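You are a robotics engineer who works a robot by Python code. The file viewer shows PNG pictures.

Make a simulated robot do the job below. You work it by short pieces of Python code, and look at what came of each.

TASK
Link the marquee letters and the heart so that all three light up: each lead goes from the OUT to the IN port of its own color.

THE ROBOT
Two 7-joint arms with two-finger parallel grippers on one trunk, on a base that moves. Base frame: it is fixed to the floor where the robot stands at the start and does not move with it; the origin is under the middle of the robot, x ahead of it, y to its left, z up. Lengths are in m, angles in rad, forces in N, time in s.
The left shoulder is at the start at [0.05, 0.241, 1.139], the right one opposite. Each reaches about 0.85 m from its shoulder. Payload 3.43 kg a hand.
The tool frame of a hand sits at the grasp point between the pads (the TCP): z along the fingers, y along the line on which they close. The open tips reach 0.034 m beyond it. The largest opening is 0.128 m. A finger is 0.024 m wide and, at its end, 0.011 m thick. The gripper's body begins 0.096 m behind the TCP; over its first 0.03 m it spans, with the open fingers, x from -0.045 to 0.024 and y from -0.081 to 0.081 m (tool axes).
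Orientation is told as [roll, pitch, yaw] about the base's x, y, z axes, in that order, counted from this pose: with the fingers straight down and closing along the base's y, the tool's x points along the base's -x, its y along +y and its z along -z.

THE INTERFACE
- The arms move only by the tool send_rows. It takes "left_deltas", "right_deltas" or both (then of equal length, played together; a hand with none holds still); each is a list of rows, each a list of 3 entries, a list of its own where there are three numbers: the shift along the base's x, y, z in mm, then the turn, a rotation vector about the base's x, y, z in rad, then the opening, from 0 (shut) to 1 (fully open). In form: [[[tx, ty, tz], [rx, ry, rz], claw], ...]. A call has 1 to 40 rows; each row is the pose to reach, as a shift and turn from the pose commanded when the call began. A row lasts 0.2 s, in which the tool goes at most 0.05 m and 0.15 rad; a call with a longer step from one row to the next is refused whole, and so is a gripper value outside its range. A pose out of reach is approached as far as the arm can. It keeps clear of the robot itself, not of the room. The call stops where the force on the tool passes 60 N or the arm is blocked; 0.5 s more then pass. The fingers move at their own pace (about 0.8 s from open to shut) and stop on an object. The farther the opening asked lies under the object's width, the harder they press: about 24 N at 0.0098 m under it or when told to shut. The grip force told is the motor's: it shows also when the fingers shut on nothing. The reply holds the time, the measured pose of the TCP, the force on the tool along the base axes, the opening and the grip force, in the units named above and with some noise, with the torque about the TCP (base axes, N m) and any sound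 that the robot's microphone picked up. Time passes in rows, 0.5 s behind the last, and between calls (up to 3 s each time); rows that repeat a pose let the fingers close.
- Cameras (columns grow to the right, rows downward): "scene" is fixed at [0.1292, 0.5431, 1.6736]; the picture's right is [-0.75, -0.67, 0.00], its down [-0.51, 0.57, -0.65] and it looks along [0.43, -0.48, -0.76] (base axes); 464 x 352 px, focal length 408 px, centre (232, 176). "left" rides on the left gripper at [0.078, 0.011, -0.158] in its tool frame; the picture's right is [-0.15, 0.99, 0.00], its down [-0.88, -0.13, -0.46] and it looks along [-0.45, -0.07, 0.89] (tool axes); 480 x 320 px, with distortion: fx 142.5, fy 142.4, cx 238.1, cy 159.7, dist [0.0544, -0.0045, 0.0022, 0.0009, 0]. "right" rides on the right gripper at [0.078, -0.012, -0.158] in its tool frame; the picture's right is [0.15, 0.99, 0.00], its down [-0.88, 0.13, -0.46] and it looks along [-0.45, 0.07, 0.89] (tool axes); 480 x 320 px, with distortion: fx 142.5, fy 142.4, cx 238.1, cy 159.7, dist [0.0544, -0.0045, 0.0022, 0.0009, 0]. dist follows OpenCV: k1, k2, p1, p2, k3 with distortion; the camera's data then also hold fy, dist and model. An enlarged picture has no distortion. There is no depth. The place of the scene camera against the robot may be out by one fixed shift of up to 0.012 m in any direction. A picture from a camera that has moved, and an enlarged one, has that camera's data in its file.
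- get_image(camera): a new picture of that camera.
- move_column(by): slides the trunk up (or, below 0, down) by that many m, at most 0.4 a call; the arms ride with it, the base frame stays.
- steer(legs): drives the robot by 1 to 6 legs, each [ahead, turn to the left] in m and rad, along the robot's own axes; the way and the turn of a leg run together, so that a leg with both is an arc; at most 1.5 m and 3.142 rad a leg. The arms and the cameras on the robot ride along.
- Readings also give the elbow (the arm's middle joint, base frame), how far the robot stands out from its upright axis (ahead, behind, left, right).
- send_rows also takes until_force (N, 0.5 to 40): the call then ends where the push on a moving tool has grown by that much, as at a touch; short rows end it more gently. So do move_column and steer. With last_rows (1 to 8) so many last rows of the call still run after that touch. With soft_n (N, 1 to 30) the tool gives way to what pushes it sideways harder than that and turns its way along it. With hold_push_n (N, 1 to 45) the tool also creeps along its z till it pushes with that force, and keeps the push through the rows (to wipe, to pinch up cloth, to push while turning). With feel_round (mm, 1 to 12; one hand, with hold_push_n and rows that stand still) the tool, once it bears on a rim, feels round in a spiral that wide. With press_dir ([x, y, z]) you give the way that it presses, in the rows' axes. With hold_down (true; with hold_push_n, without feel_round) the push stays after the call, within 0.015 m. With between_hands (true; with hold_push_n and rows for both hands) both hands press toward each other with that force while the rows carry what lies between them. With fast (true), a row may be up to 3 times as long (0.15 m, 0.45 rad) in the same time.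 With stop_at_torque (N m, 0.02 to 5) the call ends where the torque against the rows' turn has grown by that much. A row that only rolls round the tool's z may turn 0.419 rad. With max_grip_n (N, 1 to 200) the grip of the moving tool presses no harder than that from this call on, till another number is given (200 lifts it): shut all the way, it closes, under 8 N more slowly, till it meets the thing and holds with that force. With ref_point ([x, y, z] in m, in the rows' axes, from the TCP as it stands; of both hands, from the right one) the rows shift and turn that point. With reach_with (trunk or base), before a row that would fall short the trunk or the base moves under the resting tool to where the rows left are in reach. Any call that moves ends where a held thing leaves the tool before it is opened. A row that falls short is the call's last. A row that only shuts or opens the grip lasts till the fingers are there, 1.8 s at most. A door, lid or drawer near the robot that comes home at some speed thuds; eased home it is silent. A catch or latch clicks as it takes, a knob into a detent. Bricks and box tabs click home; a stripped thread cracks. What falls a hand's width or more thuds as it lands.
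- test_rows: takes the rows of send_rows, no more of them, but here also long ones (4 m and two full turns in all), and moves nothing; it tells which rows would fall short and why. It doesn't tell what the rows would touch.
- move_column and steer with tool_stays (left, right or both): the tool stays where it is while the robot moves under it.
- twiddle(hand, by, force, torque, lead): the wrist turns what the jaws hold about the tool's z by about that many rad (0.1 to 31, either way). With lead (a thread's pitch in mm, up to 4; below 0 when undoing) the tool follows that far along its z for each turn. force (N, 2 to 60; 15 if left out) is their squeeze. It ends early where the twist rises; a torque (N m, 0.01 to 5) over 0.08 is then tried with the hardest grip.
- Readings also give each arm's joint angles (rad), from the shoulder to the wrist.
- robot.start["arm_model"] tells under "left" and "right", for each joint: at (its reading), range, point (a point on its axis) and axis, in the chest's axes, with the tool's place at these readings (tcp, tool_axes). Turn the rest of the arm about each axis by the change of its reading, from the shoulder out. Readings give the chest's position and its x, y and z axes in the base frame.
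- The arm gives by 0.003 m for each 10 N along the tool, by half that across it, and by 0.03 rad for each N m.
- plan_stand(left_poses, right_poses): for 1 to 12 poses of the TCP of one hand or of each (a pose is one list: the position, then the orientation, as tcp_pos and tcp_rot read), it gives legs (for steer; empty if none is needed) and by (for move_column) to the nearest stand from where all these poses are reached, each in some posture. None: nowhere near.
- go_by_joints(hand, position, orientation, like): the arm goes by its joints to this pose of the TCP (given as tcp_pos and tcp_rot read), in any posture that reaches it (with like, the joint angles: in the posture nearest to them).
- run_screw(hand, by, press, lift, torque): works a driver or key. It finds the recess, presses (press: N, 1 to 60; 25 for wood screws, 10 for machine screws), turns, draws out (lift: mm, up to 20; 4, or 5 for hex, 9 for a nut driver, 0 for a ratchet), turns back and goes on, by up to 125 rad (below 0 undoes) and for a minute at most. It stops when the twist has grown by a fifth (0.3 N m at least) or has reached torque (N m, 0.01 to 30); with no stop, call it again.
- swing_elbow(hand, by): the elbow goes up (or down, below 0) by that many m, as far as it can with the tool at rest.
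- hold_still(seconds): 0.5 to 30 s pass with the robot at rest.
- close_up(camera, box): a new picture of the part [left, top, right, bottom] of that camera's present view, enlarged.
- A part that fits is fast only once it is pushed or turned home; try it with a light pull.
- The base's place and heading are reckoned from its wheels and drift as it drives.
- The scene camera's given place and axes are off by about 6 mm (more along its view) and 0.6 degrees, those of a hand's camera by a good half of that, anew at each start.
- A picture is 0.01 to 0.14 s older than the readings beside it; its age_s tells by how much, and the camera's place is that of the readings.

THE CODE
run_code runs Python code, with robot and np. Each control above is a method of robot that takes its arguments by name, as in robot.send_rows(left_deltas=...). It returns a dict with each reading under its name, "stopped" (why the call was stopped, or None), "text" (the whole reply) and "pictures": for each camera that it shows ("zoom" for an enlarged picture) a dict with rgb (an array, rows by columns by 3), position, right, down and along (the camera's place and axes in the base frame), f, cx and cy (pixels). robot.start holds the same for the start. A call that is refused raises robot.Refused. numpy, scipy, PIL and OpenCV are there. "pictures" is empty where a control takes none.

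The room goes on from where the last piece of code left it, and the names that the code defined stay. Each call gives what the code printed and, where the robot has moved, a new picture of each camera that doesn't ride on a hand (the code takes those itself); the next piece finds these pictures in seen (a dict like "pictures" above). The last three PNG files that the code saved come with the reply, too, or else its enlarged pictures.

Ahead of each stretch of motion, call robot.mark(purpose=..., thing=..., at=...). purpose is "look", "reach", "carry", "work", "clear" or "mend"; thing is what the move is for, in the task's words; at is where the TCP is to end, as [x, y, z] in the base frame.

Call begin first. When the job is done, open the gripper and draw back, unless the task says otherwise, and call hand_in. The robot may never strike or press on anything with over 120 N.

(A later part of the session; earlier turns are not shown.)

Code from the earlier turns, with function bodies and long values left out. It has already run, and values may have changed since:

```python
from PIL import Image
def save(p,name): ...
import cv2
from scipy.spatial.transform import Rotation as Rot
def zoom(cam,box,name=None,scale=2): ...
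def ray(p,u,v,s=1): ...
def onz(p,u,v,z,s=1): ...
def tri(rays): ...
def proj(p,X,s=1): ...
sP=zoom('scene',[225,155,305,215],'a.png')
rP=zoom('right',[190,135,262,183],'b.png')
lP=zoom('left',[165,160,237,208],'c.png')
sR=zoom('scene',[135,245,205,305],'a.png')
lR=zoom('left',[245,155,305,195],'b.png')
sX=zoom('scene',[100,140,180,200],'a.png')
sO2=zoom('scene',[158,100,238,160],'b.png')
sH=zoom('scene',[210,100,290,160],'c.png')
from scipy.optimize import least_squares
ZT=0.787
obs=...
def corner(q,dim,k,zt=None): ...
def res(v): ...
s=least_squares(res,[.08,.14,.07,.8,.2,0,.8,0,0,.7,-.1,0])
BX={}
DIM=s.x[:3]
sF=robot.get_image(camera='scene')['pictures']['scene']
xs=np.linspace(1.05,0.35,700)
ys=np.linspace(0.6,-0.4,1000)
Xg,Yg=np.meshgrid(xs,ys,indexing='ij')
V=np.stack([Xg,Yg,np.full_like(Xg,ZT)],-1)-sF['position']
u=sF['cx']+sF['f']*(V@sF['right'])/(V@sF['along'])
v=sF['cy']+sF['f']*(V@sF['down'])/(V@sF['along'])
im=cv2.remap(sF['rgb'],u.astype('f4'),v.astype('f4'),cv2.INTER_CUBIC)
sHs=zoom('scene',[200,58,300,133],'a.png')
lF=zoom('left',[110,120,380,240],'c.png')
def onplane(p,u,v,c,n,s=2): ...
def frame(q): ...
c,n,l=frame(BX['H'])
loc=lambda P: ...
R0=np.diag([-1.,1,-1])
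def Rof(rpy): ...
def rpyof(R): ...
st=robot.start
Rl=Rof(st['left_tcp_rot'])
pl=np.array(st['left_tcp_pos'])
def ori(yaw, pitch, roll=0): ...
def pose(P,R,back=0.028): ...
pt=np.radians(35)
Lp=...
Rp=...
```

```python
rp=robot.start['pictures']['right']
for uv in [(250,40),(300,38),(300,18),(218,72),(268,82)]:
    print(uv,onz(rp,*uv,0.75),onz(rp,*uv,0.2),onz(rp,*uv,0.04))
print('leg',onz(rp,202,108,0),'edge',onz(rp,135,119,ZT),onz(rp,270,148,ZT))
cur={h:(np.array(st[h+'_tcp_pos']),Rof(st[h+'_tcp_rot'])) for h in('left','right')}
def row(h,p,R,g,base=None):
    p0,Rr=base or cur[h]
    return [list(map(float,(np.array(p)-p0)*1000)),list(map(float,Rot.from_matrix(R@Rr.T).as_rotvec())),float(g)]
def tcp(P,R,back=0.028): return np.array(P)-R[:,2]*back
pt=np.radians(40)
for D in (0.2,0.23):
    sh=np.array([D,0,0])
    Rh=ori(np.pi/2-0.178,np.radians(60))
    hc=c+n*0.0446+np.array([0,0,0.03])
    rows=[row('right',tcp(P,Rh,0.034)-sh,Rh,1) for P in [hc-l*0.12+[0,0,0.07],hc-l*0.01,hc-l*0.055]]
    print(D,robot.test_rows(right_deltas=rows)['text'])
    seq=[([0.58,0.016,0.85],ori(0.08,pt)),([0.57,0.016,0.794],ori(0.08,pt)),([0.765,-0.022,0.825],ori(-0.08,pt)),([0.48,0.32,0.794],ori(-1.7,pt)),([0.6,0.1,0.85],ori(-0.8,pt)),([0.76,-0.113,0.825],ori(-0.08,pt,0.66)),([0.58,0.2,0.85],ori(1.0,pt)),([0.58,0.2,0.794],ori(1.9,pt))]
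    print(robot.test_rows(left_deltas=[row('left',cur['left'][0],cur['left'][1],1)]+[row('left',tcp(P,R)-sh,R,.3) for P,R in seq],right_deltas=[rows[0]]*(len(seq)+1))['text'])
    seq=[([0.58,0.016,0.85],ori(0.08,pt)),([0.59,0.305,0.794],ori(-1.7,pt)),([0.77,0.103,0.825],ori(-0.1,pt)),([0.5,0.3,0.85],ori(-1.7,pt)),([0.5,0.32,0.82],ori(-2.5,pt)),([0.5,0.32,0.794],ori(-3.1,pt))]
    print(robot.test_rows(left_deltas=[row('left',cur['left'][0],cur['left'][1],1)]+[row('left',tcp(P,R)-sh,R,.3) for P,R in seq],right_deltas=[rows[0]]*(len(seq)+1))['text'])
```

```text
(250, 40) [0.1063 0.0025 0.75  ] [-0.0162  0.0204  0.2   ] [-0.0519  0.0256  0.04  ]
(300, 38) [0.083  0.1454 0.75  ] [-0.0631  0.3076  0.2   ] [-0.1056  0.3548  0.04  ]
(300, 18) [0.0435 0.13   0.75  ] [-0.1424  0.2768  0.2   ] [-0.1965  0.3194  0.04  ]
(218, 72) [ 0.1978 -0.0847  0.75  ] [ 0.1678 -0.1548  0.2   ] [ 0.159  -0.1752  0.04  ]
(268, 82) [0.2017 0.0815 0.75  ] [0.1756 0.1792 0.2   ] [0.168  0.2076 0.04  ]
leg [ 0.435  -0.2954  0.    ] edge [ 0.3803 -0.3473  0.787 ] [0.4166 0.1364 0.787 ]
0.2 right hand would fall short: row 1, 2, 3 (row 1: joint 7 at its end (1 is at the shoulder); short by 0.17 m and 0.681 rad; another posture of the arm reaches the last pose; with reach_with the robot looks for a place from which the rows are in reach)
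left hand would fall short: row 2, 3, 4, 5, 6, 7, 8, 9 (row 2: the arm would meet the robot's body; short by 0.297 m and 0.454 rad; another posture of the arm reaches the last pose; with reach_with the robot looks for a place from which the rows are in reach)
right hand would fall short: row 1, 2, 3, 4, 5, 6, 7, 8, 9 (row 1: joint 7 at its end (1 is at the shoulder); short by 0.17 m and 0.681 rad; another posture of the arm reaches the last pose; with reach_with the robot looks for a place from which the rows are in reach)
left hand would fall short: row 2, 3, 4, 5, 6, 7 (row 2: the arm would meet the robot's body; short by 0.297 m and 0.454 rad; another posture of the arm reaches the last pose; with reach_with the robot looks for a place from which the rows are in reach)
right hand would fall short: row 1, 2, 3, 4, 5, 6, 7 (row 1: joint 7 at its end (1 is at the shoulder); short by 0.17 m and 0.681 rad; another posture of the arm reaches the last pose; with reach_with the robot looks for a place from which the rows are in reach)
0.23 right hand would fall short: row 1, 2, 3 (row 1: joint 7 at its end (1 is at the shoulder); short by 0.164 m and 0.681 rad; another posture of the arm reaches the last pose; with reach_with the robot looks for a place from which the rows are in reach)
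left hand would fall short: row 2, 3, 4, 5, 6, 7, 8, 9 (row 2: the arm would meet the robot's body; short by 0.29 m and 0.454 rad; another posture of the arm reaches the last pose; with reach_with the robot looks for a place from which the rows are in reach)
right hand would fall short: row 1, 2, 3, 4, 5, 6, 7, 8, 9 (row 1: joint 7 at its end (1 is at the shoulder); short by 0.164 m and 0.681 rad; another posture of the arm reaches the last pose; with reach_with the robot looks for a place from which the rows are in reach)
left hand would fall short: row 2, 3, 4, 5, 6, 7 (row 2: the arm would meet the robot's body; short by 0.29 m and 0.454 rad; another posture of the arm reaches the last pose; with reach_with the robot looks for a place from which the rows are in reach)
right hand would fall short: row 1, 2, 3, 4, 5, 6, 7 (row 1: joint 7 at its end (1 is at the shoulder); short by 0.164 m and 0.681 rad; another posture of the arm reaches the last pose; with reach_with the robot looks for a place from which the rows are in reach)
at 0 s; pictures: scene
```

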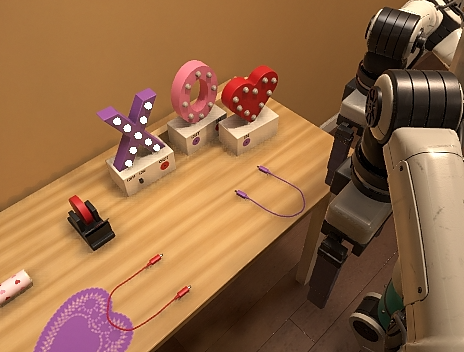

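```python
AM=robot.start['arm_model']
def fk(h,q):
    m=AM[h];R=np.eye(3);t=np.zeros(3);pts=[];axs=[]
    for i in range(7):
        a=np.array(m['axis'][i]);a=a/np.linalg.norm(a);p=np.array(m['point'][i])
        pts.append(R@p+t);axs.append(R@a)
        Ri=Rot.from_rotvec(a*(q[i]-m['at'][i])).as_matrix()
        t=R@(p-Ri@p)+t;R=R@Ri
    return R@np.array(m['tcp'])+t,R@np.array(m['tool_axes']).T,np.array(pts),np.array(axs)
def ik(h,p,R,q0,chest,iters=150,center=0.02):
    q=np.array(q0,float);lo,hi=np.array(AM[h]['range']).T
    for it in range(iters):
        pp,RR,pts,axs=fk(h,q);e=np.r_[np.array(p)-chest-pp,0.3*Rot.from_matrix(R@RR.T).as_rotvec()]
        J=np.r_[np.cross(axs,pp-pts).T,0.3*axs.T];Jp=J.T@np.linalg.inv(J@J.T+1e-4*np.eye(6))
        u=(q-(lo+hi)/2)/((hi-lo)/2)
        dq=Jp@e-(np.eye(7)-Jp@J)@(center*10*u**5)*(it<iters-10)
        q=np.clip(q+dq*min(1,0.3/(np.abs(dq).max()+1e-9)),lo,hi)
    return q,np.linalg.norm(e),pts[3]+chest
FL=np.diag([-1.,-1,1])
rng=np.random.default_rng(0)
D=0.21;sh=np.array([D,0,0]);chest=np.array([D,0,1.139])
for nm,RR in (('cam below',Rh),('cam above',Rh@FL)):
    print(nm);seen_=[]
    for k in range(14):
        lo,hi=np.array(AM['right']['range']).T
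        q,e,el=ik('right',tcp(hc-l*0.05,RR,0.034),RR,rng.uniform(lo,hi) if k else st['right_joint angles'],chest)
        if e<2e-3 and all(np.abs(q-s_).max()>.3 for s_ in seen_): seen_.append(q);print(k,q.round(2),el.round(2))
Rh2=Rh@FL
rows=[row('right',tcp(P,Rh2,0.034)-sh,Rh2,1) for P in [hc-l*0.12+[0,0,0.07],hc-l*0.01,hc-l*0.055]]
print(robot.test_rows(right_deltas=rows)['text'])
for seq in ([([0.58,0.016,0.85],ori(0.08,pt)),([0.57,0.016,0.794],ori(0.08,pt)),([0.765,-0.022,0.825],ori(-0.08,pt)),([0.48,0.32,0.794],ori(-1.7,pt)),([0.6,0.1,0.85],ori(-0.8,pt)),([0.76,-0.113,0.825],ori(-0.08,pt,0.66)),([0.58,0.2,0.85],ori(1.0,pt)),([0.58,0.2,0.794],ori(1.9,pt))],
  [([0.58,0.016,0.85],ori(0.08,pt)),([0.59,0.305,0.794],ori(-1.7,pt)),([0.77,0.103,0.825],ori(-0.1,pt)),([0.5,0.3,0.85],ori(-1.7,pt)),([0.5,0.32,0.82],ori(-2.5,pt)),([0.5,0.32,0.794],ori(-3.1,pt))]):
    print(robot.test_rows(left_deltas=[row('left',cur['left'][0],cur['left'][1],1)]+[row('left',tcp(P,R)-sh,R,.3) for P,R in seq],right_deltas=[rows[0]]*(len(seq)+1))['text'])
    q=st['left_joint angles']
    for P,R in seq:
        q,e,el=ik('left',tcp(P,R),R,q,chest);print(P,q.round(2),round(e,4),el.round(2))
```

```text
cam below
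2 [ 1.63 -0.09  2.29  1.48 -1.33 -1.86 -2.8 ] [ 0.57 -0.23  1.14]
5 [ 1.69 -0.03  2.39  1.48  1.71  1.77  0.32] [ 0.57 -0.25  1.16]
10 [ 0.32  0.82 -0.26  1.48  1.87 -1.37 -1.36] [ 0.35 -0.47  0.94]
11 [ 0.84  1.15 -1.19  1.48 -0.69  1.    1.52] [ 0.37 -0.52  1.05]
13 [ 0.57  1.08 -0.79  1.48 -0.9   1.1   1.64] [ 0.36 -0.51  1.01]
cam above
0 [ 0.7   1.12 -0.99  1.48 -0.79  1.04 -1.57] [ 0.36 -0.51  1.03]
3 [ 1.66 -0.06  2.34  1.48  1.75  1.81 -2.81] [ 0.57 -0.24  1.15]
4 [ 0.34  0.85 -0.29  1.48  1.9  -1.34  1.77] [ 0.35 -0.47  0.95]
9 [ 1.66 -0.05  2.35  1.48 -1.39 -1.8   0.33] [ 0.57 -0.24  1.15]
every row is in reach
left hand would fall short: row 2, 3, 4, 5, 6, 7, 8, 9 (row 2: the arm would meet the robot's body; short by 0.295 m and 0.454 rad; another posture of the arm reaches the last pose; with reach_with the robot looks for a place from which the rows are in reach)
[0.58, 0.016, 0.85] [-1.15  2.57  0.99  2.5   0.9  -1.67 -3.  ] 0.4108 [0.51 0.4  1.24]
[0.57, 0.016, 0.794] [-1.15  2.57  0.87  2.51  0.73 -1.83 -3.  ] 0.4505 [0.51 0.4  1.24]
[0.765, -0.022, 0.825] [-1.15  2.57  0.65  2.04  0.67 -1.07 -3.  ] 0.5019 [0.51 0.4  1.23]
[0.48, 0.32, 0.794] [-0.74  2.35 -0.45  1.96 -2.84 -0.78 -2.79] 0.0 [0.42 0.47 1.28]
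[0.6, 0.1, 0.85] [-1.1   2.27  0.65  2.47 -2.67  0.62 -1.8 ] 0.0 [0.45 0.47 1.22]
[0.76, -0.113, 0.825] [-1.15  2.57  0.92  1.94 -2.86  0.76 -0.31] 0.2927 [0.51 0.4  1.24]
[0.58, 0.2, 0.85] [-1.15  2.57  1.02  2.28 -1.81  1.71 -0.15] 0.1362 [0.51 0.4  1.24]
[0.58, 0.2, 0.794] [-1.15  2.57  0.92  1.76 -1.34  1.58  0.17] 0.1897 [0.51 0.4  1.24]
left hand would fall short: row 2, 3, 4, 5, 6, 7 (row 2: the arm would meet the robot's body; short by 0.295 m and 0.454 rad; another posture of the arm reaches the last pose; with reach_with the robot looks for a place from which the rows are in reach)
[0.58, 0.016, 0.85] [-1.15  2.57  0.99  2.5   0.9  -1.67 -3.  ] 0.4108 [0.51 0.4  1.24]
[0.59, 0.305, 0.794] [-0.97  2.47 -0.16  1.64 -2.78 -0.92 -2.6 ] 0.0 [0.47 0.44 1.26]
[0.77, 0.103, 0.825] [-1.15  2.57  0.83  1.97 -2.42  0.93 -1.25] 0.1118 [0.51 0.4  1.24]
[0.5, 0.3, 0.85] [-0.57  2.46 -0.46  2.02 -2.85 -0.85 -2.66] 0.0 [0.4  0.44 1.33]
[0.5, 0.32, 0.82] [-0.97  2.57 -0.24  1.67 -2.86 -1.15 -3.  ] 0.1094 [0.48 0.41 1.27]
[0.5, 0.32, 0.794] [-1.15  2.57 -0.09  1.42 -2.86 -1.34 -3.  ] 0.2714 [0.5  0.41 1.23]
at 0 s; pictures: scene
```

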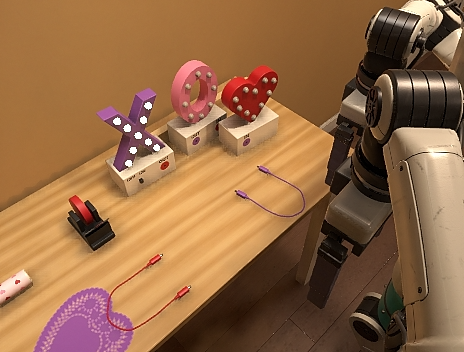

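```python
from scipy.spatial.transform import Slerp
def follow(h,q,seq,chest,verbose=True):
    out=[]
    for nm,p,R in seq:
        p0,Ra,_,_=fk(h,q);p0=p0+chest;rv=Rot.from_matrix(R@Ra.T).as_rotvec();worst=0
        N=int(max(np.linalg.norm(p-p0)/.05,np.linalg.norm(rv)/.2))+1
        for t in np.arange(1,N+1)/N:
            q,e,el=ik(h,p0+(p-p0)*t,Rot.from_rotvec(rv*t).as_matrix()@Ra,q,chest,iters=18,center=0.03);worst=max(worst,e)
        if verbose: print('   ',nm,q.round(2),round(worst,4),el.round(2))
    return q
mk=lambda nm,P,R:(nm,tcp(P,R),R)
seq=[mk('pick PR',[0.58,-0.096,0.794],ori(0.08,pt)),mk('H in',[0.645,-0.16,0.825],ori(-0.18,pt)),mk('pick PL',[0.57,0.016,0.794],ori(0.08,pt)),mk('O out',[0.765,-0.022,0.825],ori(-0.08,pt)),mk('near',[0.48,0.32,0.794],ori(-1.7,pt)),mk('O in',[0.76,-0.113,0.825],ori(-0.08,pt,0.66)),mk('y1',[0.58,0.2,0.85],ori(1.0,pt)),mk('y1.9',[0.58,0.2,0.794],ori(1.9,pt)),mk('X',[0.77,0.103,0.825],ori(-0.1,pt)),mk('far',[0.59,0.305,0.794],ori(-1.7,pt)),mk('-2.5',[0.5,0.32,0.8],ori(-2.5,pt)),mk('-3.1',[0.5,0.32,0.8],ori(-3.1,pt))]
lo,hi=np.array(AM['left']['range']).T;seen_=[]
for k in range(16):
    q,e,el=ik('left',seq[0][1]+[-.03,0,.06],seq[0][2],rng.uniform(lo,hi),chest,iters=80)
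    if e<2e-3 and all(np.abs(q-s_).max()>.9 for s_ in seen_):
        seen_.append(q);print(k,q.round(2),el.round(2));follow('left',q,seq,chest)
```

```text
15 [ 1.8  -0.38 -1.93  1.93 -2.    1.61 -0.69] [0.53 0.11 1.2 ]
    pick PR [ 1.57 -0.33 -2.04  1.81 -2.21  1.6  -0.77] 0.0 [0.55 0.12 1.13]
    H in [ 1.59 -0.27 -1.94  1.64 -2.28  1.39 -1.2 ] 0.0 [0.55 0.14 1.14]
    pick PL [ 1.67 -0.1  -2.18  2.2  -2.31  1.59 -0.59] 0.0 [0.57 0.19 1.16]
    O out [ 1.61  0.14 -1.97  1.7  -2.34  1.21 -1.38] 0.0 [0.57 0.27 1.14]
    near [ 1.53  1.67 -2.02  1.95 -0.98  1.13 -3.  ] 0.5649 [0.25 0.55 1.13]
    O in [ 1.03  0.3  -1.44  1.7  -2.74  0.9  -1.39] 0.0 [0.52 0.31 0.99]
    y1 [ 1.9   0.22 -2.19  2.23 -1.77  1.64 -0.18] 0.0 [0.55 0.29 1.23]
    y1.9 [ 1.65  0.2  -2.13  1.62 -1.42  1.71  0.12] 0.0 [0.57 0.29 1.15]
    X [ 1.55  0.58 -1.92  1.94 -2.47  1.14 -1.56] 0.0 [0.53 0.39 1.13]
    far [ 0.22  1.01 -0.19  1.64 -1.41  1.63 -3.  ] 0.4903 [0.32 0.5  0.98]
    -2.5 [ 0.52  0.84 -0.46  1.39 -1.45  2.01 -3.  ] 0.6732 [0.38 0.47 0.96]
    -3.1 [ 0.93  0.75 -1.13  1.26 -1.44  2.01 -3.  ] 0.8003 [0.46 0.44 1.  ]
at 0 s; pictures: none, as the robot has not moved
```

```python
def inbase(seq,x,y,a):
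    Rz=Rot.from_euler('z',-a).as_matrix()
    return [(nm,Rz@(p-[x,y,0]),Rz@R) for nm,p,R in seq]
mk=lambda nm,P,R:(nm,tcp(P,R),R@FL)
seq=[mk('near',[0.48,0.32,0.794],ori(-1.7,pt)),mk('O in',[0.76,-0.113,0.825],ori(-0.08,pt,0.66)),mk('y1',[0.6,0.2,0.85],ori(1.0,pt)),mk('y1.6',[0.6,0.2,0.794],ori(1.6,pt)),mk('X',[0.77,0.103,0.825],ori(-0.1,pt)),mk('pick PR',[0.58,-0.096,0.794],ori(0.08,pt)),mk('H in',[0.645,-0.16,0.825],ori(-0.18,pt)),mk('pick PL',[0.57,0.016,0.794],ori(0.08,pt)),mk('O out',[0.765,-0.022,0.825],ori(-0.08,pt)),mk('far',[0.59,0.305,0.794],ori(-1.7,pt)),mk('-2.5',[0.5,0.32,0.8],ori(-2.5,pt)),mk('-3.1',[0.5,0.32,0.8],ori(-3.1,pt))]
rs=[('heart',tcp(hc-l*0.01,Rh2,0.034),Rh2),('heart pre',tcp(hc-l*0.12+[0,0,0.06],Rh2,0.034),Rh2)]
ch0=np.array([0,0,1.139])
for d,a in ((0.18,0),(0.19,-0.2)):
    x,y=(d,0) if a==0 else (d*np.sin(a)/a,d*(1-np.cos(a))/a)
    print(d,a,x,y);sq=inbase(seq,x,y,a)
    q,e,el=ik('left',sq[0][1],sq[0][2],[0.5,1.2,-0.7,1.9,-1.5,1.0,-1.5],ch0);print(q,e)
    follow('left',q,sq,ch0)
    follow('right',np.array([0.7,1.12,-0.99,1.48,-0.79,1.04,-1.57]),inbase(rs,x,y,a),ch0)
```

```text
0.18 0 0.18 0
[ 0.24    1.6041 -0.7431  1.8716 -0.9032  1.0866 -1.7712] 2.15032995465931e-16
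    near [ 0.24  1.6  -0.75  1.87 -0.9   1.09 -1.77] 0.0 [0.07 0.55 1.14]
    O in [ 0.87  0.22 -1.18  1.59 -2.71  0.92  1.45] 0.0 [0.29 0.29 0.95]
    y1 [ 1.74  0.34 -2.04  2.07 -1.91  1.78  2.74] 0.0 [0.35 0.33 1.18]
    y1.6 [ 1.63  0.19 -2.1   1.6  -1.63  1.74  3.  ] 0.0012 [0.36 0.28 1.15]
    X [ 1.49  0.56 -1.83  1.82 -2.44  1.11  1.46] 0.0 [0.32 0.39 1.11]
    pick PR [ 1.48 -0.25 -1.98  1.76 -2.31  1.63  2.23] 0.0 [0.34 0.15 1.1 ]
    H in [ 1.54 -0.23 -1.9   1.57 -2.32  1.36  1.83] 0.0 [0.35 0.15 1.12]
    pick PL [ 1.53  0.05 -2.07  2.15 -2.42  1.65  2.33] 0.0 [0.36 0.24 1.12]
    O out [ 1.55  0.15 -1.9   1.59 -2.35  1.19  1.63] 0.0 [0.36 0.27 1.12]
    far [ 0.99  1.25 -1.29  1.52 -1.01  1.27 -1.65] 0.0 [0.15 0.53 1.08]
    -2.5 [ 1.16  1.15 -1.46  1.55 -1.14  1.68 -2.14] 0.0 [0.18 0.52 1.08]
    -3.1 [ 1.4   0.93 -1.76  1.53 -1.24  1.8  -2.5 ] 0.0 [0.25 0.48 1.1 ]
    heart [ 0.79  0.98 -1.01  1.4  -0.89  1.04 -1.47] 0.0 [ 0.19 -0.49  1.01]
    heart pre [ 0.83  1.17 -0.94  1.32 -0.75  1.28 -1.56] 0.0 [ 0.16 -0.52  1.06]
0.19 -0.2 0.18873586425530817 -0.018936751050820454
[ 0.7394  1.9249 -1.5087  1.9228 -0.6559  0.9684 -2.0935] 1.1732290258623053e-16
    near [ 0.74  1.92 -1.51  1.92 -0.66  0.97 -2.09] 0.0 [-0.01  0.54  1.21]
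    O in [ 0.61  0.44 -0.9   1.86 -2.81  1.05  1.41] 0.0 [0.22 0.36 0.91]
    y1 [ 1.69  0.67 -2.04  2.31 -1.97  1.89  2.86] 0.0 [0.3  0.42 1.16]
    y1.6 [ 1.5   0.58 -1.95  1.88 -1.77  1.89  3.  ] 0.0437 [0.32 0.4  1.11]
    X [ 1.4   0.93 -1.76  2.07 -2.54  1.2   1.5 ] 0.0 [0.25 0.48 1.1 ]
    pick PR [ 1.52 -0.06 -2.02  1.97 -2.27  1.71  2.44] 0.0 [0.36 0.2  1.11]
    H in [ 1.61 -0.   -1.97  1.83 -2.31  1.45  2.04] 0.0 [0.36 0.22 1.14]
    pick PL [ 1.51  0.24 -2.13  2.34 -2.45  1.78  2.52] 0.0 [0.35 0.3  1.11]
    O out [ 1.53  0.49 -1.89  1.87 -2.44  1.31  1.75] 0.0 [0.33 0.37 1.12]
    far [ 0.81  1.63 -1.32  1.65 -0.78  1.13 -1.85] 0.0 [0.05 0.55 1.14]
    -2.5 [ 0.73  1.53 -1.14  1.7  -1.08  1.58 -2.24] 0.0 [0.08 0.55 1.12]
    -3.1 [ 1.01  1.32 -1.35  1.74 -1.33  1.84 -2.47] 0.0 [0.13 0.54 1.09]
    heart [ 0.95  0.65 -1.11  1.23 -1.    1.1  -1.43] 0.0 [ 0.26 -0.42  1.  ]
    heart pre [ 1.04  0.85 -1.08  1.2  -0.87  1.32 -1.5 ] 0.0 [ 0.24 -0.46  1.04]
at 0 s; pictures: none, as the robot has not moved
```

```python
robot.mark(purpose='reach',thing='heart',at=[float(v) for v in tcp(hc-l*0.01,Rh2,0.034)])
r=robot.steer(legs=[[0.18,0.0]]);print(r['text']);print(r['pictures'].keys())
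g=robot.get_image(camera='right');print(g.keys())
r1=g['pictures']['right'];l1=robot.get_image(camera='left')['pictures']['left'];s1=robot.get_image(camera='scene')['pictures']['scene']
print({a:b for a,b in s1.items() if a!='rgb'})
def show(p,name,s=2): im=Image.fromarray(p['rgb']);im.resize((im.width*s,im.height*s),Image.BICUBIC).save(name)
show(r1,'a.png');show(l1,'b.png')
```

```text
time: 1.8
left_tcp_pos: [0.3658, 0.2398, 1.2175]
left_tcp_rot: [-0.001, -0.002, 0.002]
left_ft_force: [0.7, 0.7, 0.5]
left_torque: [-0.02, 0.01, -0.01]
left_finger_gap: 0.128
left_grasp_force: 0.1
left_joint angles: [0.267, 2.334, 0.728, 2.077, -0.367, 1.827, -2.248]
left_elbow: [0.1838, 0.4579, 1.3559]
right_tcp_pos: [0.4812, -0.002, 1.1352]
right_tcp_rot: [0.0, 0.0, 0.005]
right_ft_force: [0.9, -0.3, 0.5]
right_torque: [-0.01, 0.02, 0.02]
right_finger_gap: 0.1277
right_grasp_force: 0.0
right_joint angles: [1.962, 0.195, -1.192, 1.765, -1.079, 1.909, -1.412]
right_elbow: [0.5093, -0.2782, 1.2632]
trunk travel left (down, up): [-0.31, 0.091]
robot x, y, heading: [0.1757, 0.0027, 0.002]
stands out: [0.396, 0.28, 0.529, 0.341]
chest position: [0.1765, 0.0023, 1.1371]
chest axes: [[1.0, 0.0047, -0.0004], [-0.0047, 1.0, 0.0], [0.0004, 0.0, 1.0]]
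dict_keys([])
dict_keys(['stopped', 'text', 'taken', 'pictures'])
{'position': array([0.1292, 0.5431, 1.6736]), 'right': array([-0.7463, -0.6656,  0.    ]), 'down': array([-0.5082,  0.5699, -0.6457]), 'along': array([ 0.4298, -0.4819, -0.7636]), 'f': 407.5, 'cx': 232.0, 'cy': 176.0, 'age_s': 0.043}
at 2 s; pictures: scene, a.png, b.png
```

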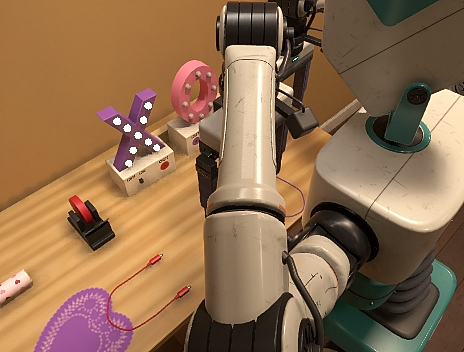

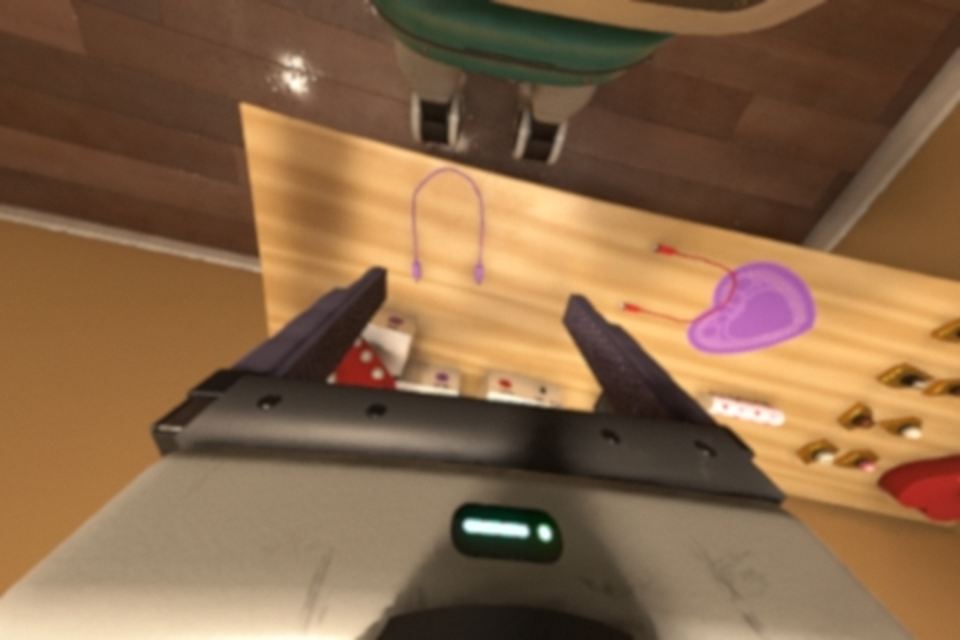

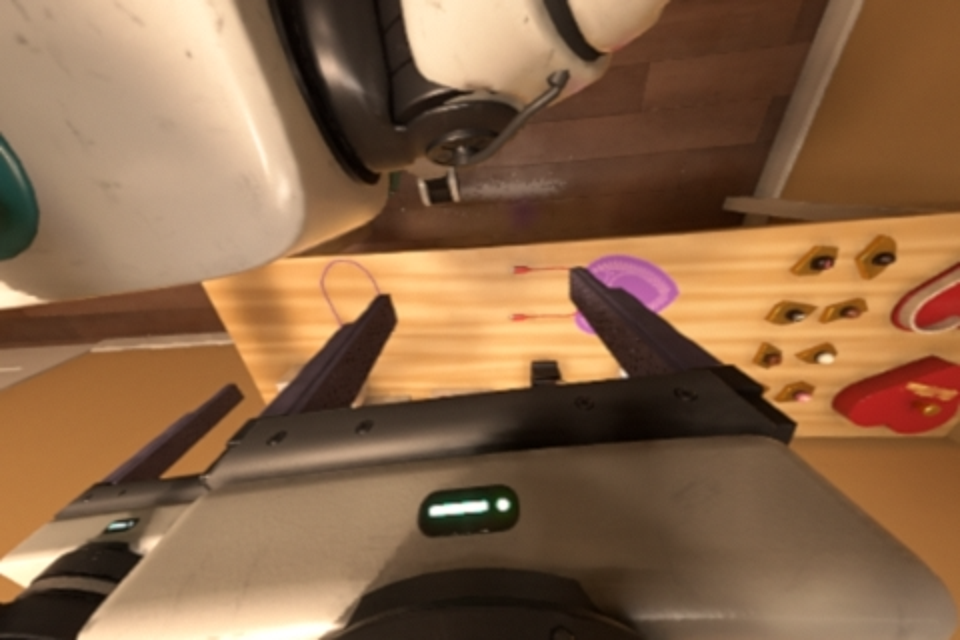

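```python
last=r
r1a=zoom('right',[185,148,265,202],'a.png')
r1b=zoom('right',[190,105,262,153],'b.png')
r1c=zoom('right',[295,115,367,163],'c.png')
for p in (r1,r1a,r1b,r1c): print(p['position'],p['along'],p['right'])
```

```text
[ 0.4024 -0.0118  1.2944] [ 0.4504  0.0688 -0.8902] [-0.1514  0.9884 -0.0002]
[ 0.4024 -0.0118  1.2944] [ 0.4504  0.0688 -0.8902] [-0.1514  0.9884 -0.0002]
[ 0.4024 -0.0118  1.2944] [ 0.4504  0.0688 -0.8902] [-0.1514  0.9884 -0.0002]
[ 0.4024 -0.0118  1.2944] [ 0.4504  0.0688 -0.8902] [-0.1514  0.9884 -0.0002]
at 2 s; pictures: a.png, b.png, c.png
```

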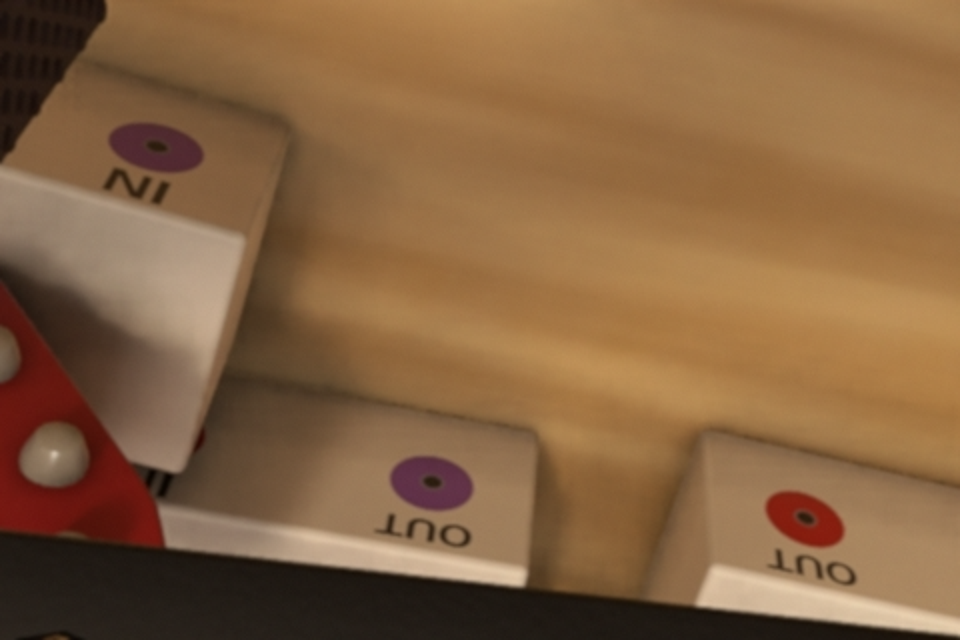

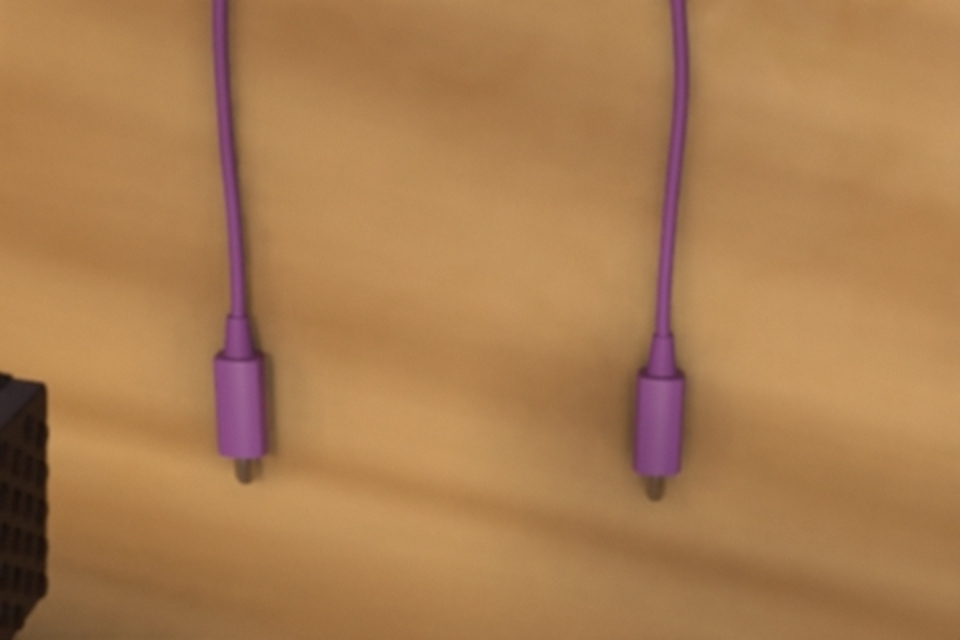

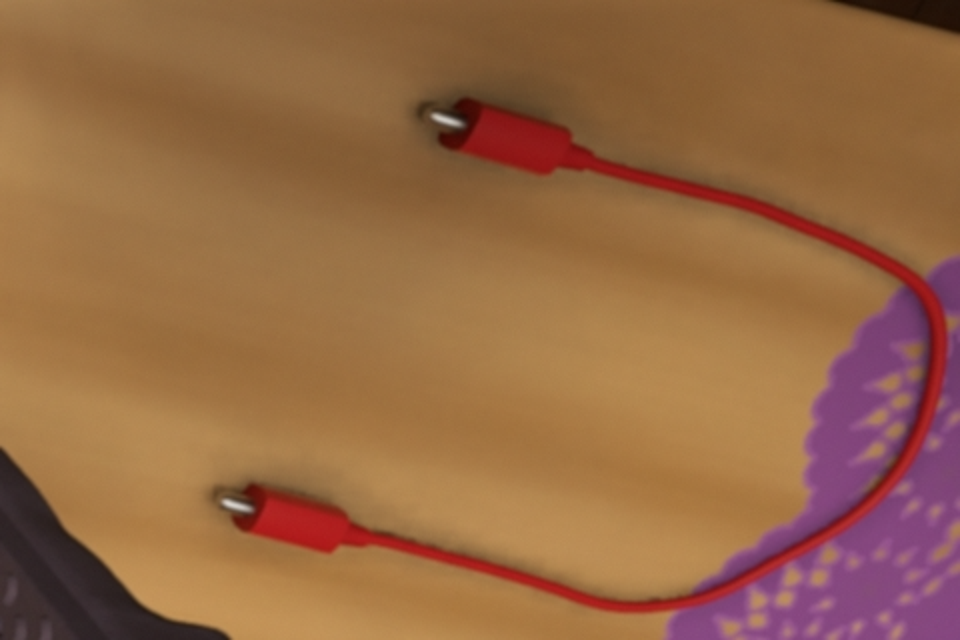

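```python
l1a=zoom('left',[230,122,302,170],'a.png')
s1a=zoom('scene',[235,70,335,180],'b.png')
sXs=zoom('scene',[80,55,230,200],'c.png')
```

```text
at 2 s; pictures: a.png, b.png, c.png
```

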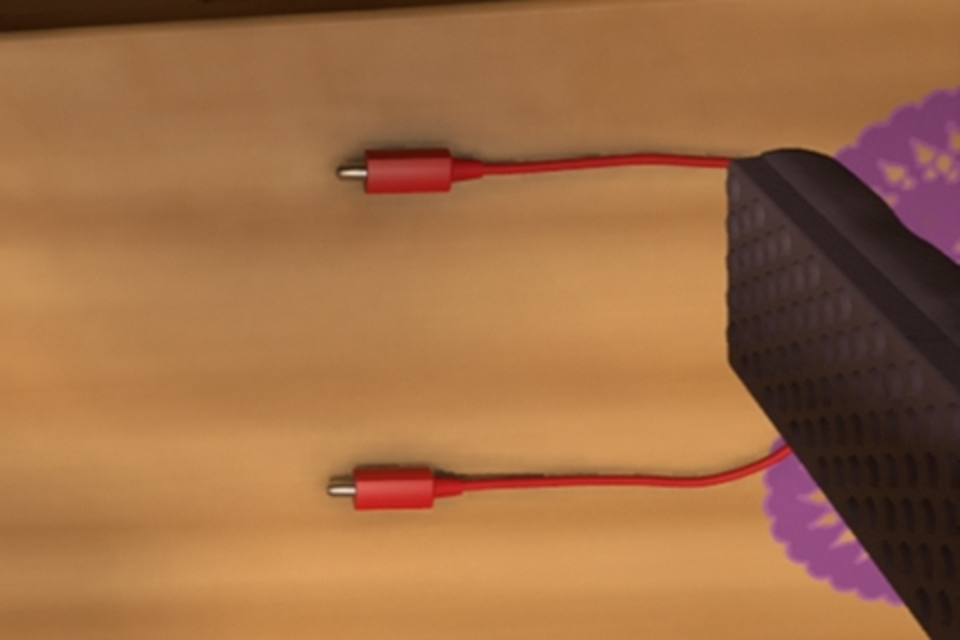

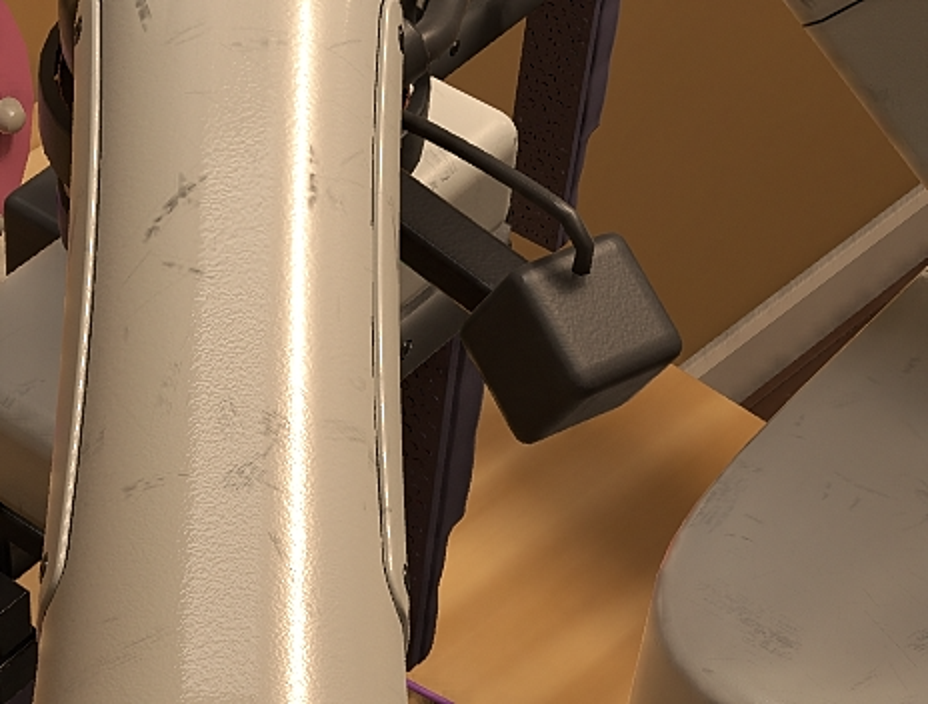

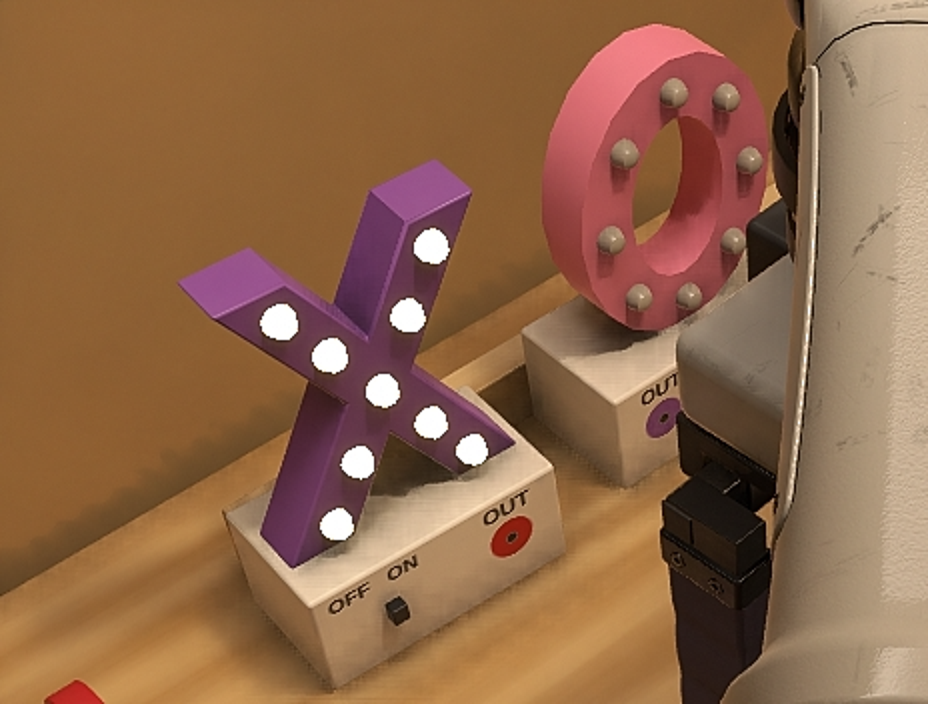

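```python
OBS=[]
def add(p,cam,view,d,s=2):
    for k,uv in d.items(): OBS.append((p,cam,view,k,np.array(uv,float),s))
add(sP,'scene','s',{'PRt':(372,135),'PRb':(529,215),'PLt':(114,418),'PLb':(276,506)})
add(rP,'right','r0',{'PRt':(223,621),'PRb':(216,499),'PLt':(577,632),'PLb':(581,513)})
add(lP,'left','l0',{'PRt':(288,523),'PRb':(245,439),'PLt':(553,470),'PLb':(515,383)})
add(sR,'scene','s',{'RFt':(382,106),'RFb':(196,242),'RNt':(713,478),'RNb':(523,629)})
add(lR,'left','l0',{'RFt':(212,549),'RFb':(356,551),'RNt':(225,257),'RNb':(380,251)})
add(l1a,'left','l1',{'RFt':(328,490),'RFb':(463,487),'RNt':(336,173),'RNb':(483,169)})
add(r1c,'right','r1',{'RFt':(218,499),'RFb':(366,538),'RNt':(427,113),'RNb':(589,160)})
add(r1b,'right','r1',{'PRt':(245,484),'PRb':(237,317),'PLt':(655,501),'PLb':(664,336)})
add(r1a,'right','r1',{'Hin':(157,147),'Oout':(432,482),'Xout':(805,518),'Hflt':(246,236),'Hblt':(182,474),'Hflb':(291,127),'Oflb':(537,434),'Oflt':(528,569),'Xfrb':(705,434),'Xfrt':(711,564)})
add(sX,'scene','s',{'Xout':(753,301),'Xfrt':(853,133),'Xfrb':(882,338)})
add(sO2,'scene','s',{'Oout':(443,481),'Oflt':(327,447),'Oflb':(349,652)})
add(sH,'scene','s',{'Hin':(424,496),'Hflt':(319,455),'Hflb':(317,658),'Hblt':(99,262)})
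def camR(p): 
    U,_,Vt=np.linalg.svd(np.c_[p['right'],p['down'],p['along']]);return U@Vt
def corr(p,m,w=None):
    R=camR(p);pos=p['position']+R@m[:3];R=R@Rot.from_rotvec(m[3:]).as_matrix()
    if w is not None: pos=pos+w[:3];R=Rot.from_rotvec(w[3:]).as_matrix()@R
    q=dict(p);q.update(position=pos,right=R[:,0],down=R[:,1],along=R[:,2]);return q
EXTRA=[]
def bundle(verbose=True):
    global PT,MNT,VW
    names=sorted({o[3] for o in OBS});names=[k for k in names if len({o[2] for o in OBS if o[3]==k})>1]
    views=sorted({o[2] for o in OBS}-{'s'});cams=['scene','left','right']
    ob=[o for o in OBS if o[3] in names]
    X0=np.array([tri([ray(o[0],*o[4],o[5]) for o in ob if o[3]==k])[0] for k in names])
    pos=np.array([o[0]['position'] for o in ob]);Rc=np.array([camR(o[0]) for o in ob])
    xy=[];sg=[]
    for o,R in zip(ob,Rc):
        d=R.T@ray(o[0],*o[4],o[5])[1];xy.append(d[:2]/d[2]);sg.append((3.0 if len(o[3])==4 and o[3][1] in 'fb' else 1.5)/(o[0]['f']*o[5]))
    xy=np.array(xy);sg=np.array(sg)
    ci=np.array([cams.index(o[1]) for o in ob]);vi=np.array([views.index(o[2]) if o[2]!='s' else len(views) for o in ob]);pi=np.array([names.index(o[3]) for o in ob]);old=np.array([o[2] in('s','l0','r0') for o in ob])
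    def unpack(v): return v[:18].reshape(3,6),v[18:21],v[21:21+6*len(views)].reshape(-1,6),v[21+6*len(views):].reshape(-1,3)
    def f(v):
        M,dr,W,X=unpack(v);W1=np.r_[W,np.zeros((1,6))]
        P=pos+np.einsum('nij,nj->ni',Rc,M[ci,:3])+W1[vi,:3]
        R=Rot.from_rotvec(W1[:,3:]).as_matrix()[vi]@Rc@Rot.from_rotvec(M[:,3:]).as_matrix()[ci]
        Rz=Rot.from_euler('z',dr[2]).as_matrix();P[old]=P[old]@Rz.T+[dr[0],dr[1],0];R[old]=Rz@R[old]
        d=np.einsum('nji,nj->ni',R,X[pi]-P);e=(d[:,:2]/d[:,2:]-xy)/sg[:,None]
        Xd=dict(zip(names,X))
        ex=[np.atleast_1d(fn(Xd,M)) for fn in EXTRA]
        return np.concatenate([e.ravel(),M[0]/[.006,.006,.009,.008,.008,.008],(M[1:]/[.0025,.0025,.0035,.005,.005,.005]).ravel(),dr/[.003,.002,.004],(W/[.0008,.0008,.0008,.0015,.0015,.0015]).ravel()]+ex)
    s=least_squares(f,np.r_[np.zeros(21+6*len(views)),X0.ravel()],x_scale=0.001,loss='soft_l1',f_scale=2.5)
    M,dr,W,X=unpack(s.x);PT=dict(zip(names,X));MNT=dict(zip(cams,M));VW=dict(zip(views,W))
    sd=np.sqrt(np.diag(np.linalg.inv(s.jac.T@s.jac)));sM,_,_,sX_=unpack(sd)
    if verbose:
        e=np.linalg.norm(s.fun[:2*len(ob)].reshape(-1,2),axis=1)
        print('rms',np.sqrt((e**2).mean()),[(ob[i][2],ob[i][3],round(e[i],1)) for i in np.argsort(-e)[:4]]);print(M,dr);print(sM[1])
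        for k,x,s_ in zip(names,X,sX_): print(k,x,(s_*1000).round(1))
def samez(keys,sig):
    def fn(X,M):
        z=np.array([X[k][2] for k in keys if k in X]);return (z-z.mean())/sig
    return fn
EXTRA+=[samez(['PRt','PLt','RFt','RNt','PRb','PLb','RFb','RNb'],0.0005),samez(['Hin','Oout','Xout','Oin'],0.0002),samez(['Hflt','Hblt','Oflt','Xfrt'],0.0005),samez(['Hflb','Oflb','Xfrb'],0.0007)]
bundle()
```

```text
rms 0.7870724388004431 [('l0', 'RFt', np.float64(2.5)), ('l0', 'PRb', np.float64(1.8)), ('l0', 'PLt', np.float64(1.8)), ('l0', 'PRt', np.float64(1.6))]
[[ 0.0014  0.0005  0.0019  0.0099  0.0018  0.0035]
 [-0.001  -0.0006 -0.003  -0.0025  0.0003 -0.0019]
 [ 0.0007  0.0011  0.0031 -0.0008 -0.0001  0.0024]] [-0.0009  0.0003  0.0026]
[0.0022 0.0022 0.0028 0.0037 0.0034 0.0033]
Hblt [ 0.7505 -0.0989  0.8756] [5.  3.6 5.6]
Hflb [ 0.6638 -0.0836  0.8041] [4.3 3.5 6.4]
Hflt [ 0.6632 -0.0833  0.8756] [4.2 3.4 5.6]
Hin [ 0.6572 -0.1168  0.8413] [4.1 3.6 5.9]
Oflb [0.7735 0.0103 0.8039] [5.3 3.1 6.4]
Oflt [0.7726 0.0104 0.8756] [5.1 3.  5.6]
Oout [ 0.7702 -0.0236  0.8413] [5.1 3.1 5.9]
PLb [0.5367 0.0153 0.8087] [3.2 2.7 6.1]
PLt [0.5815 0.0199 0.8081] [3.5 2.7 6.1]
PRb [ 0.5481 -0.0935  0.8086] [3.4 3.4 6.1]
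PRt [ 0.593  -0.0892  0.8082] [3.7 3.4 6.1]
RFb [0.5866 0.3265 0.8083] [3.6 3.1 6.1]
RFt [0.5814 0.2814 0.8083] [3.6 2.8 6.1]
RNb [0.4776 0.3389 0.8084] [3.  3.1 6.1]
RNt [0.4726 0.2937 0.8085] [2.9 2.8 6.1]
Xfrb [0.7632 0.0689 0.8039] [5.2 2.9 6.4]
Xfrt [0.7622 0.068  0.8755] [5.  2.8 5.6]
Xout [0.7665 0.1018 0.8413] [5.  2.7 5.9]
at 2 s; pictures: none, as the robot has not moved
```

```python
from scipy.interpolate import PchipInterpolator, CubicSpline
def refit():
    global ZT,DIM
    ZT=float(np.mean([PT[k][2] for k in('Hflb','Oflb','Xfrb')]))-0.001
    def res(v):
        r=[]
        for i,(k,(p,cs,_)) in enumerate(obs.items()):
            pc=corr(p,MNT['scene'])
            for c,uv in cs.items(): r+=list(proj(pc,corner(v[3+3*i:6+3*i],v[:3],c),2)-uv)
        return r
    s=least_squares(res,[.08,.14,.07,.8,.2,0,.8,0,0,.7,-.1,0]);DIM=s.x[:3]
    for i,k in enumerate(obs): BX[k]=s.x[3+3*i:6+3*i].copy()
    print(ZT,DIM,BX,np.abs(s.fun).max())
refit()
def boxpts(x,y,z,st=0.008):
    g=np.stack(np.meshgrid(*[np.linspace(a,b,max(2,int((b-a)/st)+1)) for a,b in(x,y,z)],indexing='ij'),-1).reshape(-1,3)
    m=np.zeros(len(g),bool)
    for i,(a,b) in enumerate((x,y,z)): m|=np.isclose(g[:,i],a)|np.isclose(g[:,i],b)
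    return g[m]
BODY=np.r_[boxpts((-.045,.024),(-.081,.081),(-.126,-.096)),boxpts((-.06,.035),(-.07,.07),(-.17,-.126)),boxpts((-.05,.05),(-.05,.05),(-.28,-.17),.015),boxpts((.06,.10),(-.03,.03),(-.19,-.145))]
def grip_pts(g):
    a=g*0.128/2
    F=np.r_[boxpts((-.012,.012),(a,a+.011),(-.008,.034),.006),boxpts((-.016,.016),(a,a+.017),(-.096,-.008))]
    return np.r_[F,F*[1,-1,1]]
def sdbox(P,lo,hi):
    d=np.maximum(np.array(lo)-P,P-np.array(hi));return np.linalg.norm(np.maximum(d,0),axis=1)+np.minimum(d.max(1),0)
def clear(p,R,g):
    out={}
    for part,T in(('f',grip_pts(g)),('b',BODY)):
        W=T@R.T+p;out[part+'-table']=W[:,2].min()-ZT
        out[part+'-tape']=sdbox(W,[.71,.31,ZT],[.86,.40,ZT+.115]).min()
        for k,q in BX.items():
            c,n,l=frame(q);L=np.c_[(W-c)@n,(W-c)@l,W[:,2]-ZT]
            out[part+'-'+k+'base']=sdbox(L,[0,-.079,0],[.089,.079,.073]).min()
            if k=='H': out[part+'-Htop']=min(sdbox(L,[.016,-w,z0],[.061,w,z1]).min() for z0,z1,w in[(.073,.095,.027),(.095,.115,.045),(.115,.135,.062),(.135,.155,.078),(.155,.232,.089)])
            else: out[part+'-'+k+'top']=sdbox(L,[.016,-.08,.073],[.061,.08,.26]).min()
    return out
gap={'left':1.,'right':1.}
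def sync(r,hs=('left','right')):
    for h in hs: cur[h]=(np.array(r[h+'_tcp_pos']),Rof(r[h+'_tcp_rot']))
def path(h,wps,v=0.04,w=0.13,N=None):
    # wps: list of (pos,R,gap); smooth, eased
    P=[cur[h][0]]+[np.array(a[0]) for a in wps];Rs=[cur[h][1]]+[a[1] for a in wps];G=[gap[h]]+[a[2] for a in wps]
    seg=[max(np.linalg.norm(P[i+1]-P[i])/v,Rot.from_matrix(Rs[i+1]@Rs[i].T).magnitude()/w,0.3) for i in range(len(wps))]
    T=np.r_[0,np.cumsum(seg)];Q=Rot.from_matrix(np.array(Rs)).as_quat()
    for i in range(1,len(Q)):
        if Q[i]@Q[i-1]<0: Q[i]*=-1
    fp=PchipInterpolator(T,np.array(P));fq=PchipInterpolator(T,Q);fg=PchipInterpolator(T,G)
    n=N or int(np.ceil(T[-1]))+2
    while True:
        wt=np.minimum(1,np.minimum(np.arange(1,n+1),np.arange(n,0,-1))/2.5);t=np.cumsum(wt)/wt.sum()*T[-1]
        pp=np.r_[[P[0]],fp(t)];rr=Rot.from_quat(np.r_[[Q[0]],fq(t)])
        if np.linalg.norm(np.diff(pp,axis=0),axis=1).max()<0.049 and (rr[1:]*rr[:-1].inv()).magnitude().max()<0.148: break
        n+=1
    return [(pp[i+1],rr[i+1].as_matrix(),float(np.clip(fg(t[i]),0,1))) for i in range(n)]
def check(pl,k=5):
    m={}
    for i,(p,R,g) in enumerate(pl):
        for a,b in clear(p,R,g).items():
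            if a not in m or b<m[a][0]: m[a]=(b,i)
    print(len(pl),'rows;',[(a,round(float(b[0])*1000),b[1]) for a,b in sorted(m.items(),key=lambda x:x[1][0])[:k]])
def test(**pls): print(robot.test_rows(**{h+'_deltas':[row(h,*a) for a in pl] for h,pl in pls.items()})['text'])
def run(left=None,right=None,**kw):
    global last
    pls={h:pl for h,pl in(('left',left),('right',right)) if pl}
    r=robot.send_rows(**{h+'_deltas':[row(h,*a) for a in pl] for h,pl in pls.items()},**kw);last=r
    for h,pl in pls.items():
        cur[h]=(pl[-1][0],pl[-1][1]);gap[h]=pl[-1][2]
        e=np.array(r[h+'_tcp_pos'])-cur[h][0];er=Rot.from_matrix(Rof(r[h+'_tcp_rot'])@cur[h][1].T).as_rotvec()
        print(h,'t',r['time'],'pos',r[h+'_tcp_pos'],'err',(e*1000).round(1),er.round(3),'F',r[h+'_ft_force'],'T',r[h+'_torque'],'gap',r[h+'_finger_gap'],r[h+'_grasp_force'],'q',r[h+'_joint angles'])
        if r['stopped'] or np.linalg.norm(e)>0.008: sync(r,[h]);print('resynced')
    if r['stopped']: print('STOPPED',r['stopped'])
    ex={k:v for k,v in r.items() if k not in robot.start}
    if ex: print(ex)
    return r
sync(last)
c,n,l=frame(BX['H']);hc=c+n*DIM[0]/2;up=np.array([0,0,1.])
Rh2=ori(np.pi/2+BX['H'][2],np.radians(62))@FL
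def mix(Ra,Rb,t): return Rot.from_rotvec(Rot.from_matrix(Rb@Ra.T).as_rotvec()*t).as_matrix()@Ra
pre=tcp(hc-l*0.115+up*0.075,Rh2,0.034);print(pre)
pl=path('right',[([0.53,-0.25,1.03],mix(cur['right'][1],Rh2,.55),1),([0.61,-0.33,0.94],mix(cur['right'][1],Rh2,.87),1),(pre,Rh2,1)])
check(pl);test(right=pl)
```

```text
0.8029681809171627 [0.0885 0.1571 0.0717] {'X': array([ 0.7748,  0.1437, -0.1336]), 'O': array([ 0.7682, -0.0709, -0.0798]), 'H': array([ 0.6508, -0.1635, -0.18  ])} 3.45339633212825
[ 0.6683 -0.3141  0.8939]
18 rows; [('f-Htop', 15, 12), ('f-Hbase', 38, 17), ('f-table', 64, 17), ('b-Htop', 77, 9), ('b-table', 96, 17)]
every row is in reach
at 2 s; pictures: scene
```

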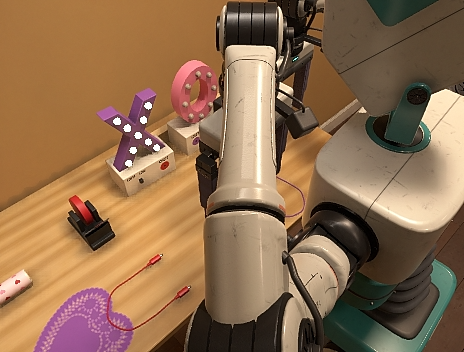

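```python
pre=tcp(hc-l*0.122+up*0.075,Rh2,0.034)
pl=path('right',[([0.515,-0.255,1.03],mix(cur['right'][1],Rh2,.55),1),([0.60,-0.345,0.935],mix(cur['right'][1],Rh2,.87),1),(pre,Rh2,1)])
check(pl);t=robot.test_rows(right_deltas=[row('right',*a) for a in pl])['text'];print(t)
if t.startswith('every'):
    run(right=pl)
    r2=robot.get_image(camera='right')['pictures']['right'];show(r2,'a.png')
    r2a=zoom('right',[170,110,305,200],'b.png')
```

```text
18 rows; [('f-Htop', 33, 12), ('f-Hbase', 44, 17), ('f-table', 64, 17), ('b-Htop', 83, 9), ('b-table', 96, 17)]
every row is in reach
right t 6.4 pos [0.6651, -0.32, 0.8946] err [-2.   1.   0.7] [ 0.001 -0.004  0.005] F [-0.5, -0.9, -0.8] T [0.0, 0.01, -0.02] gap 0.1277 0.2 q [1.208, 1.236, -1.513, 1.299, -0.457, 1.216, -1.744]
{"right joints allow a turn about the tool's z of": [5.061, -1.396]}
at 6 s; pictures: scene, a.png, b.png
```

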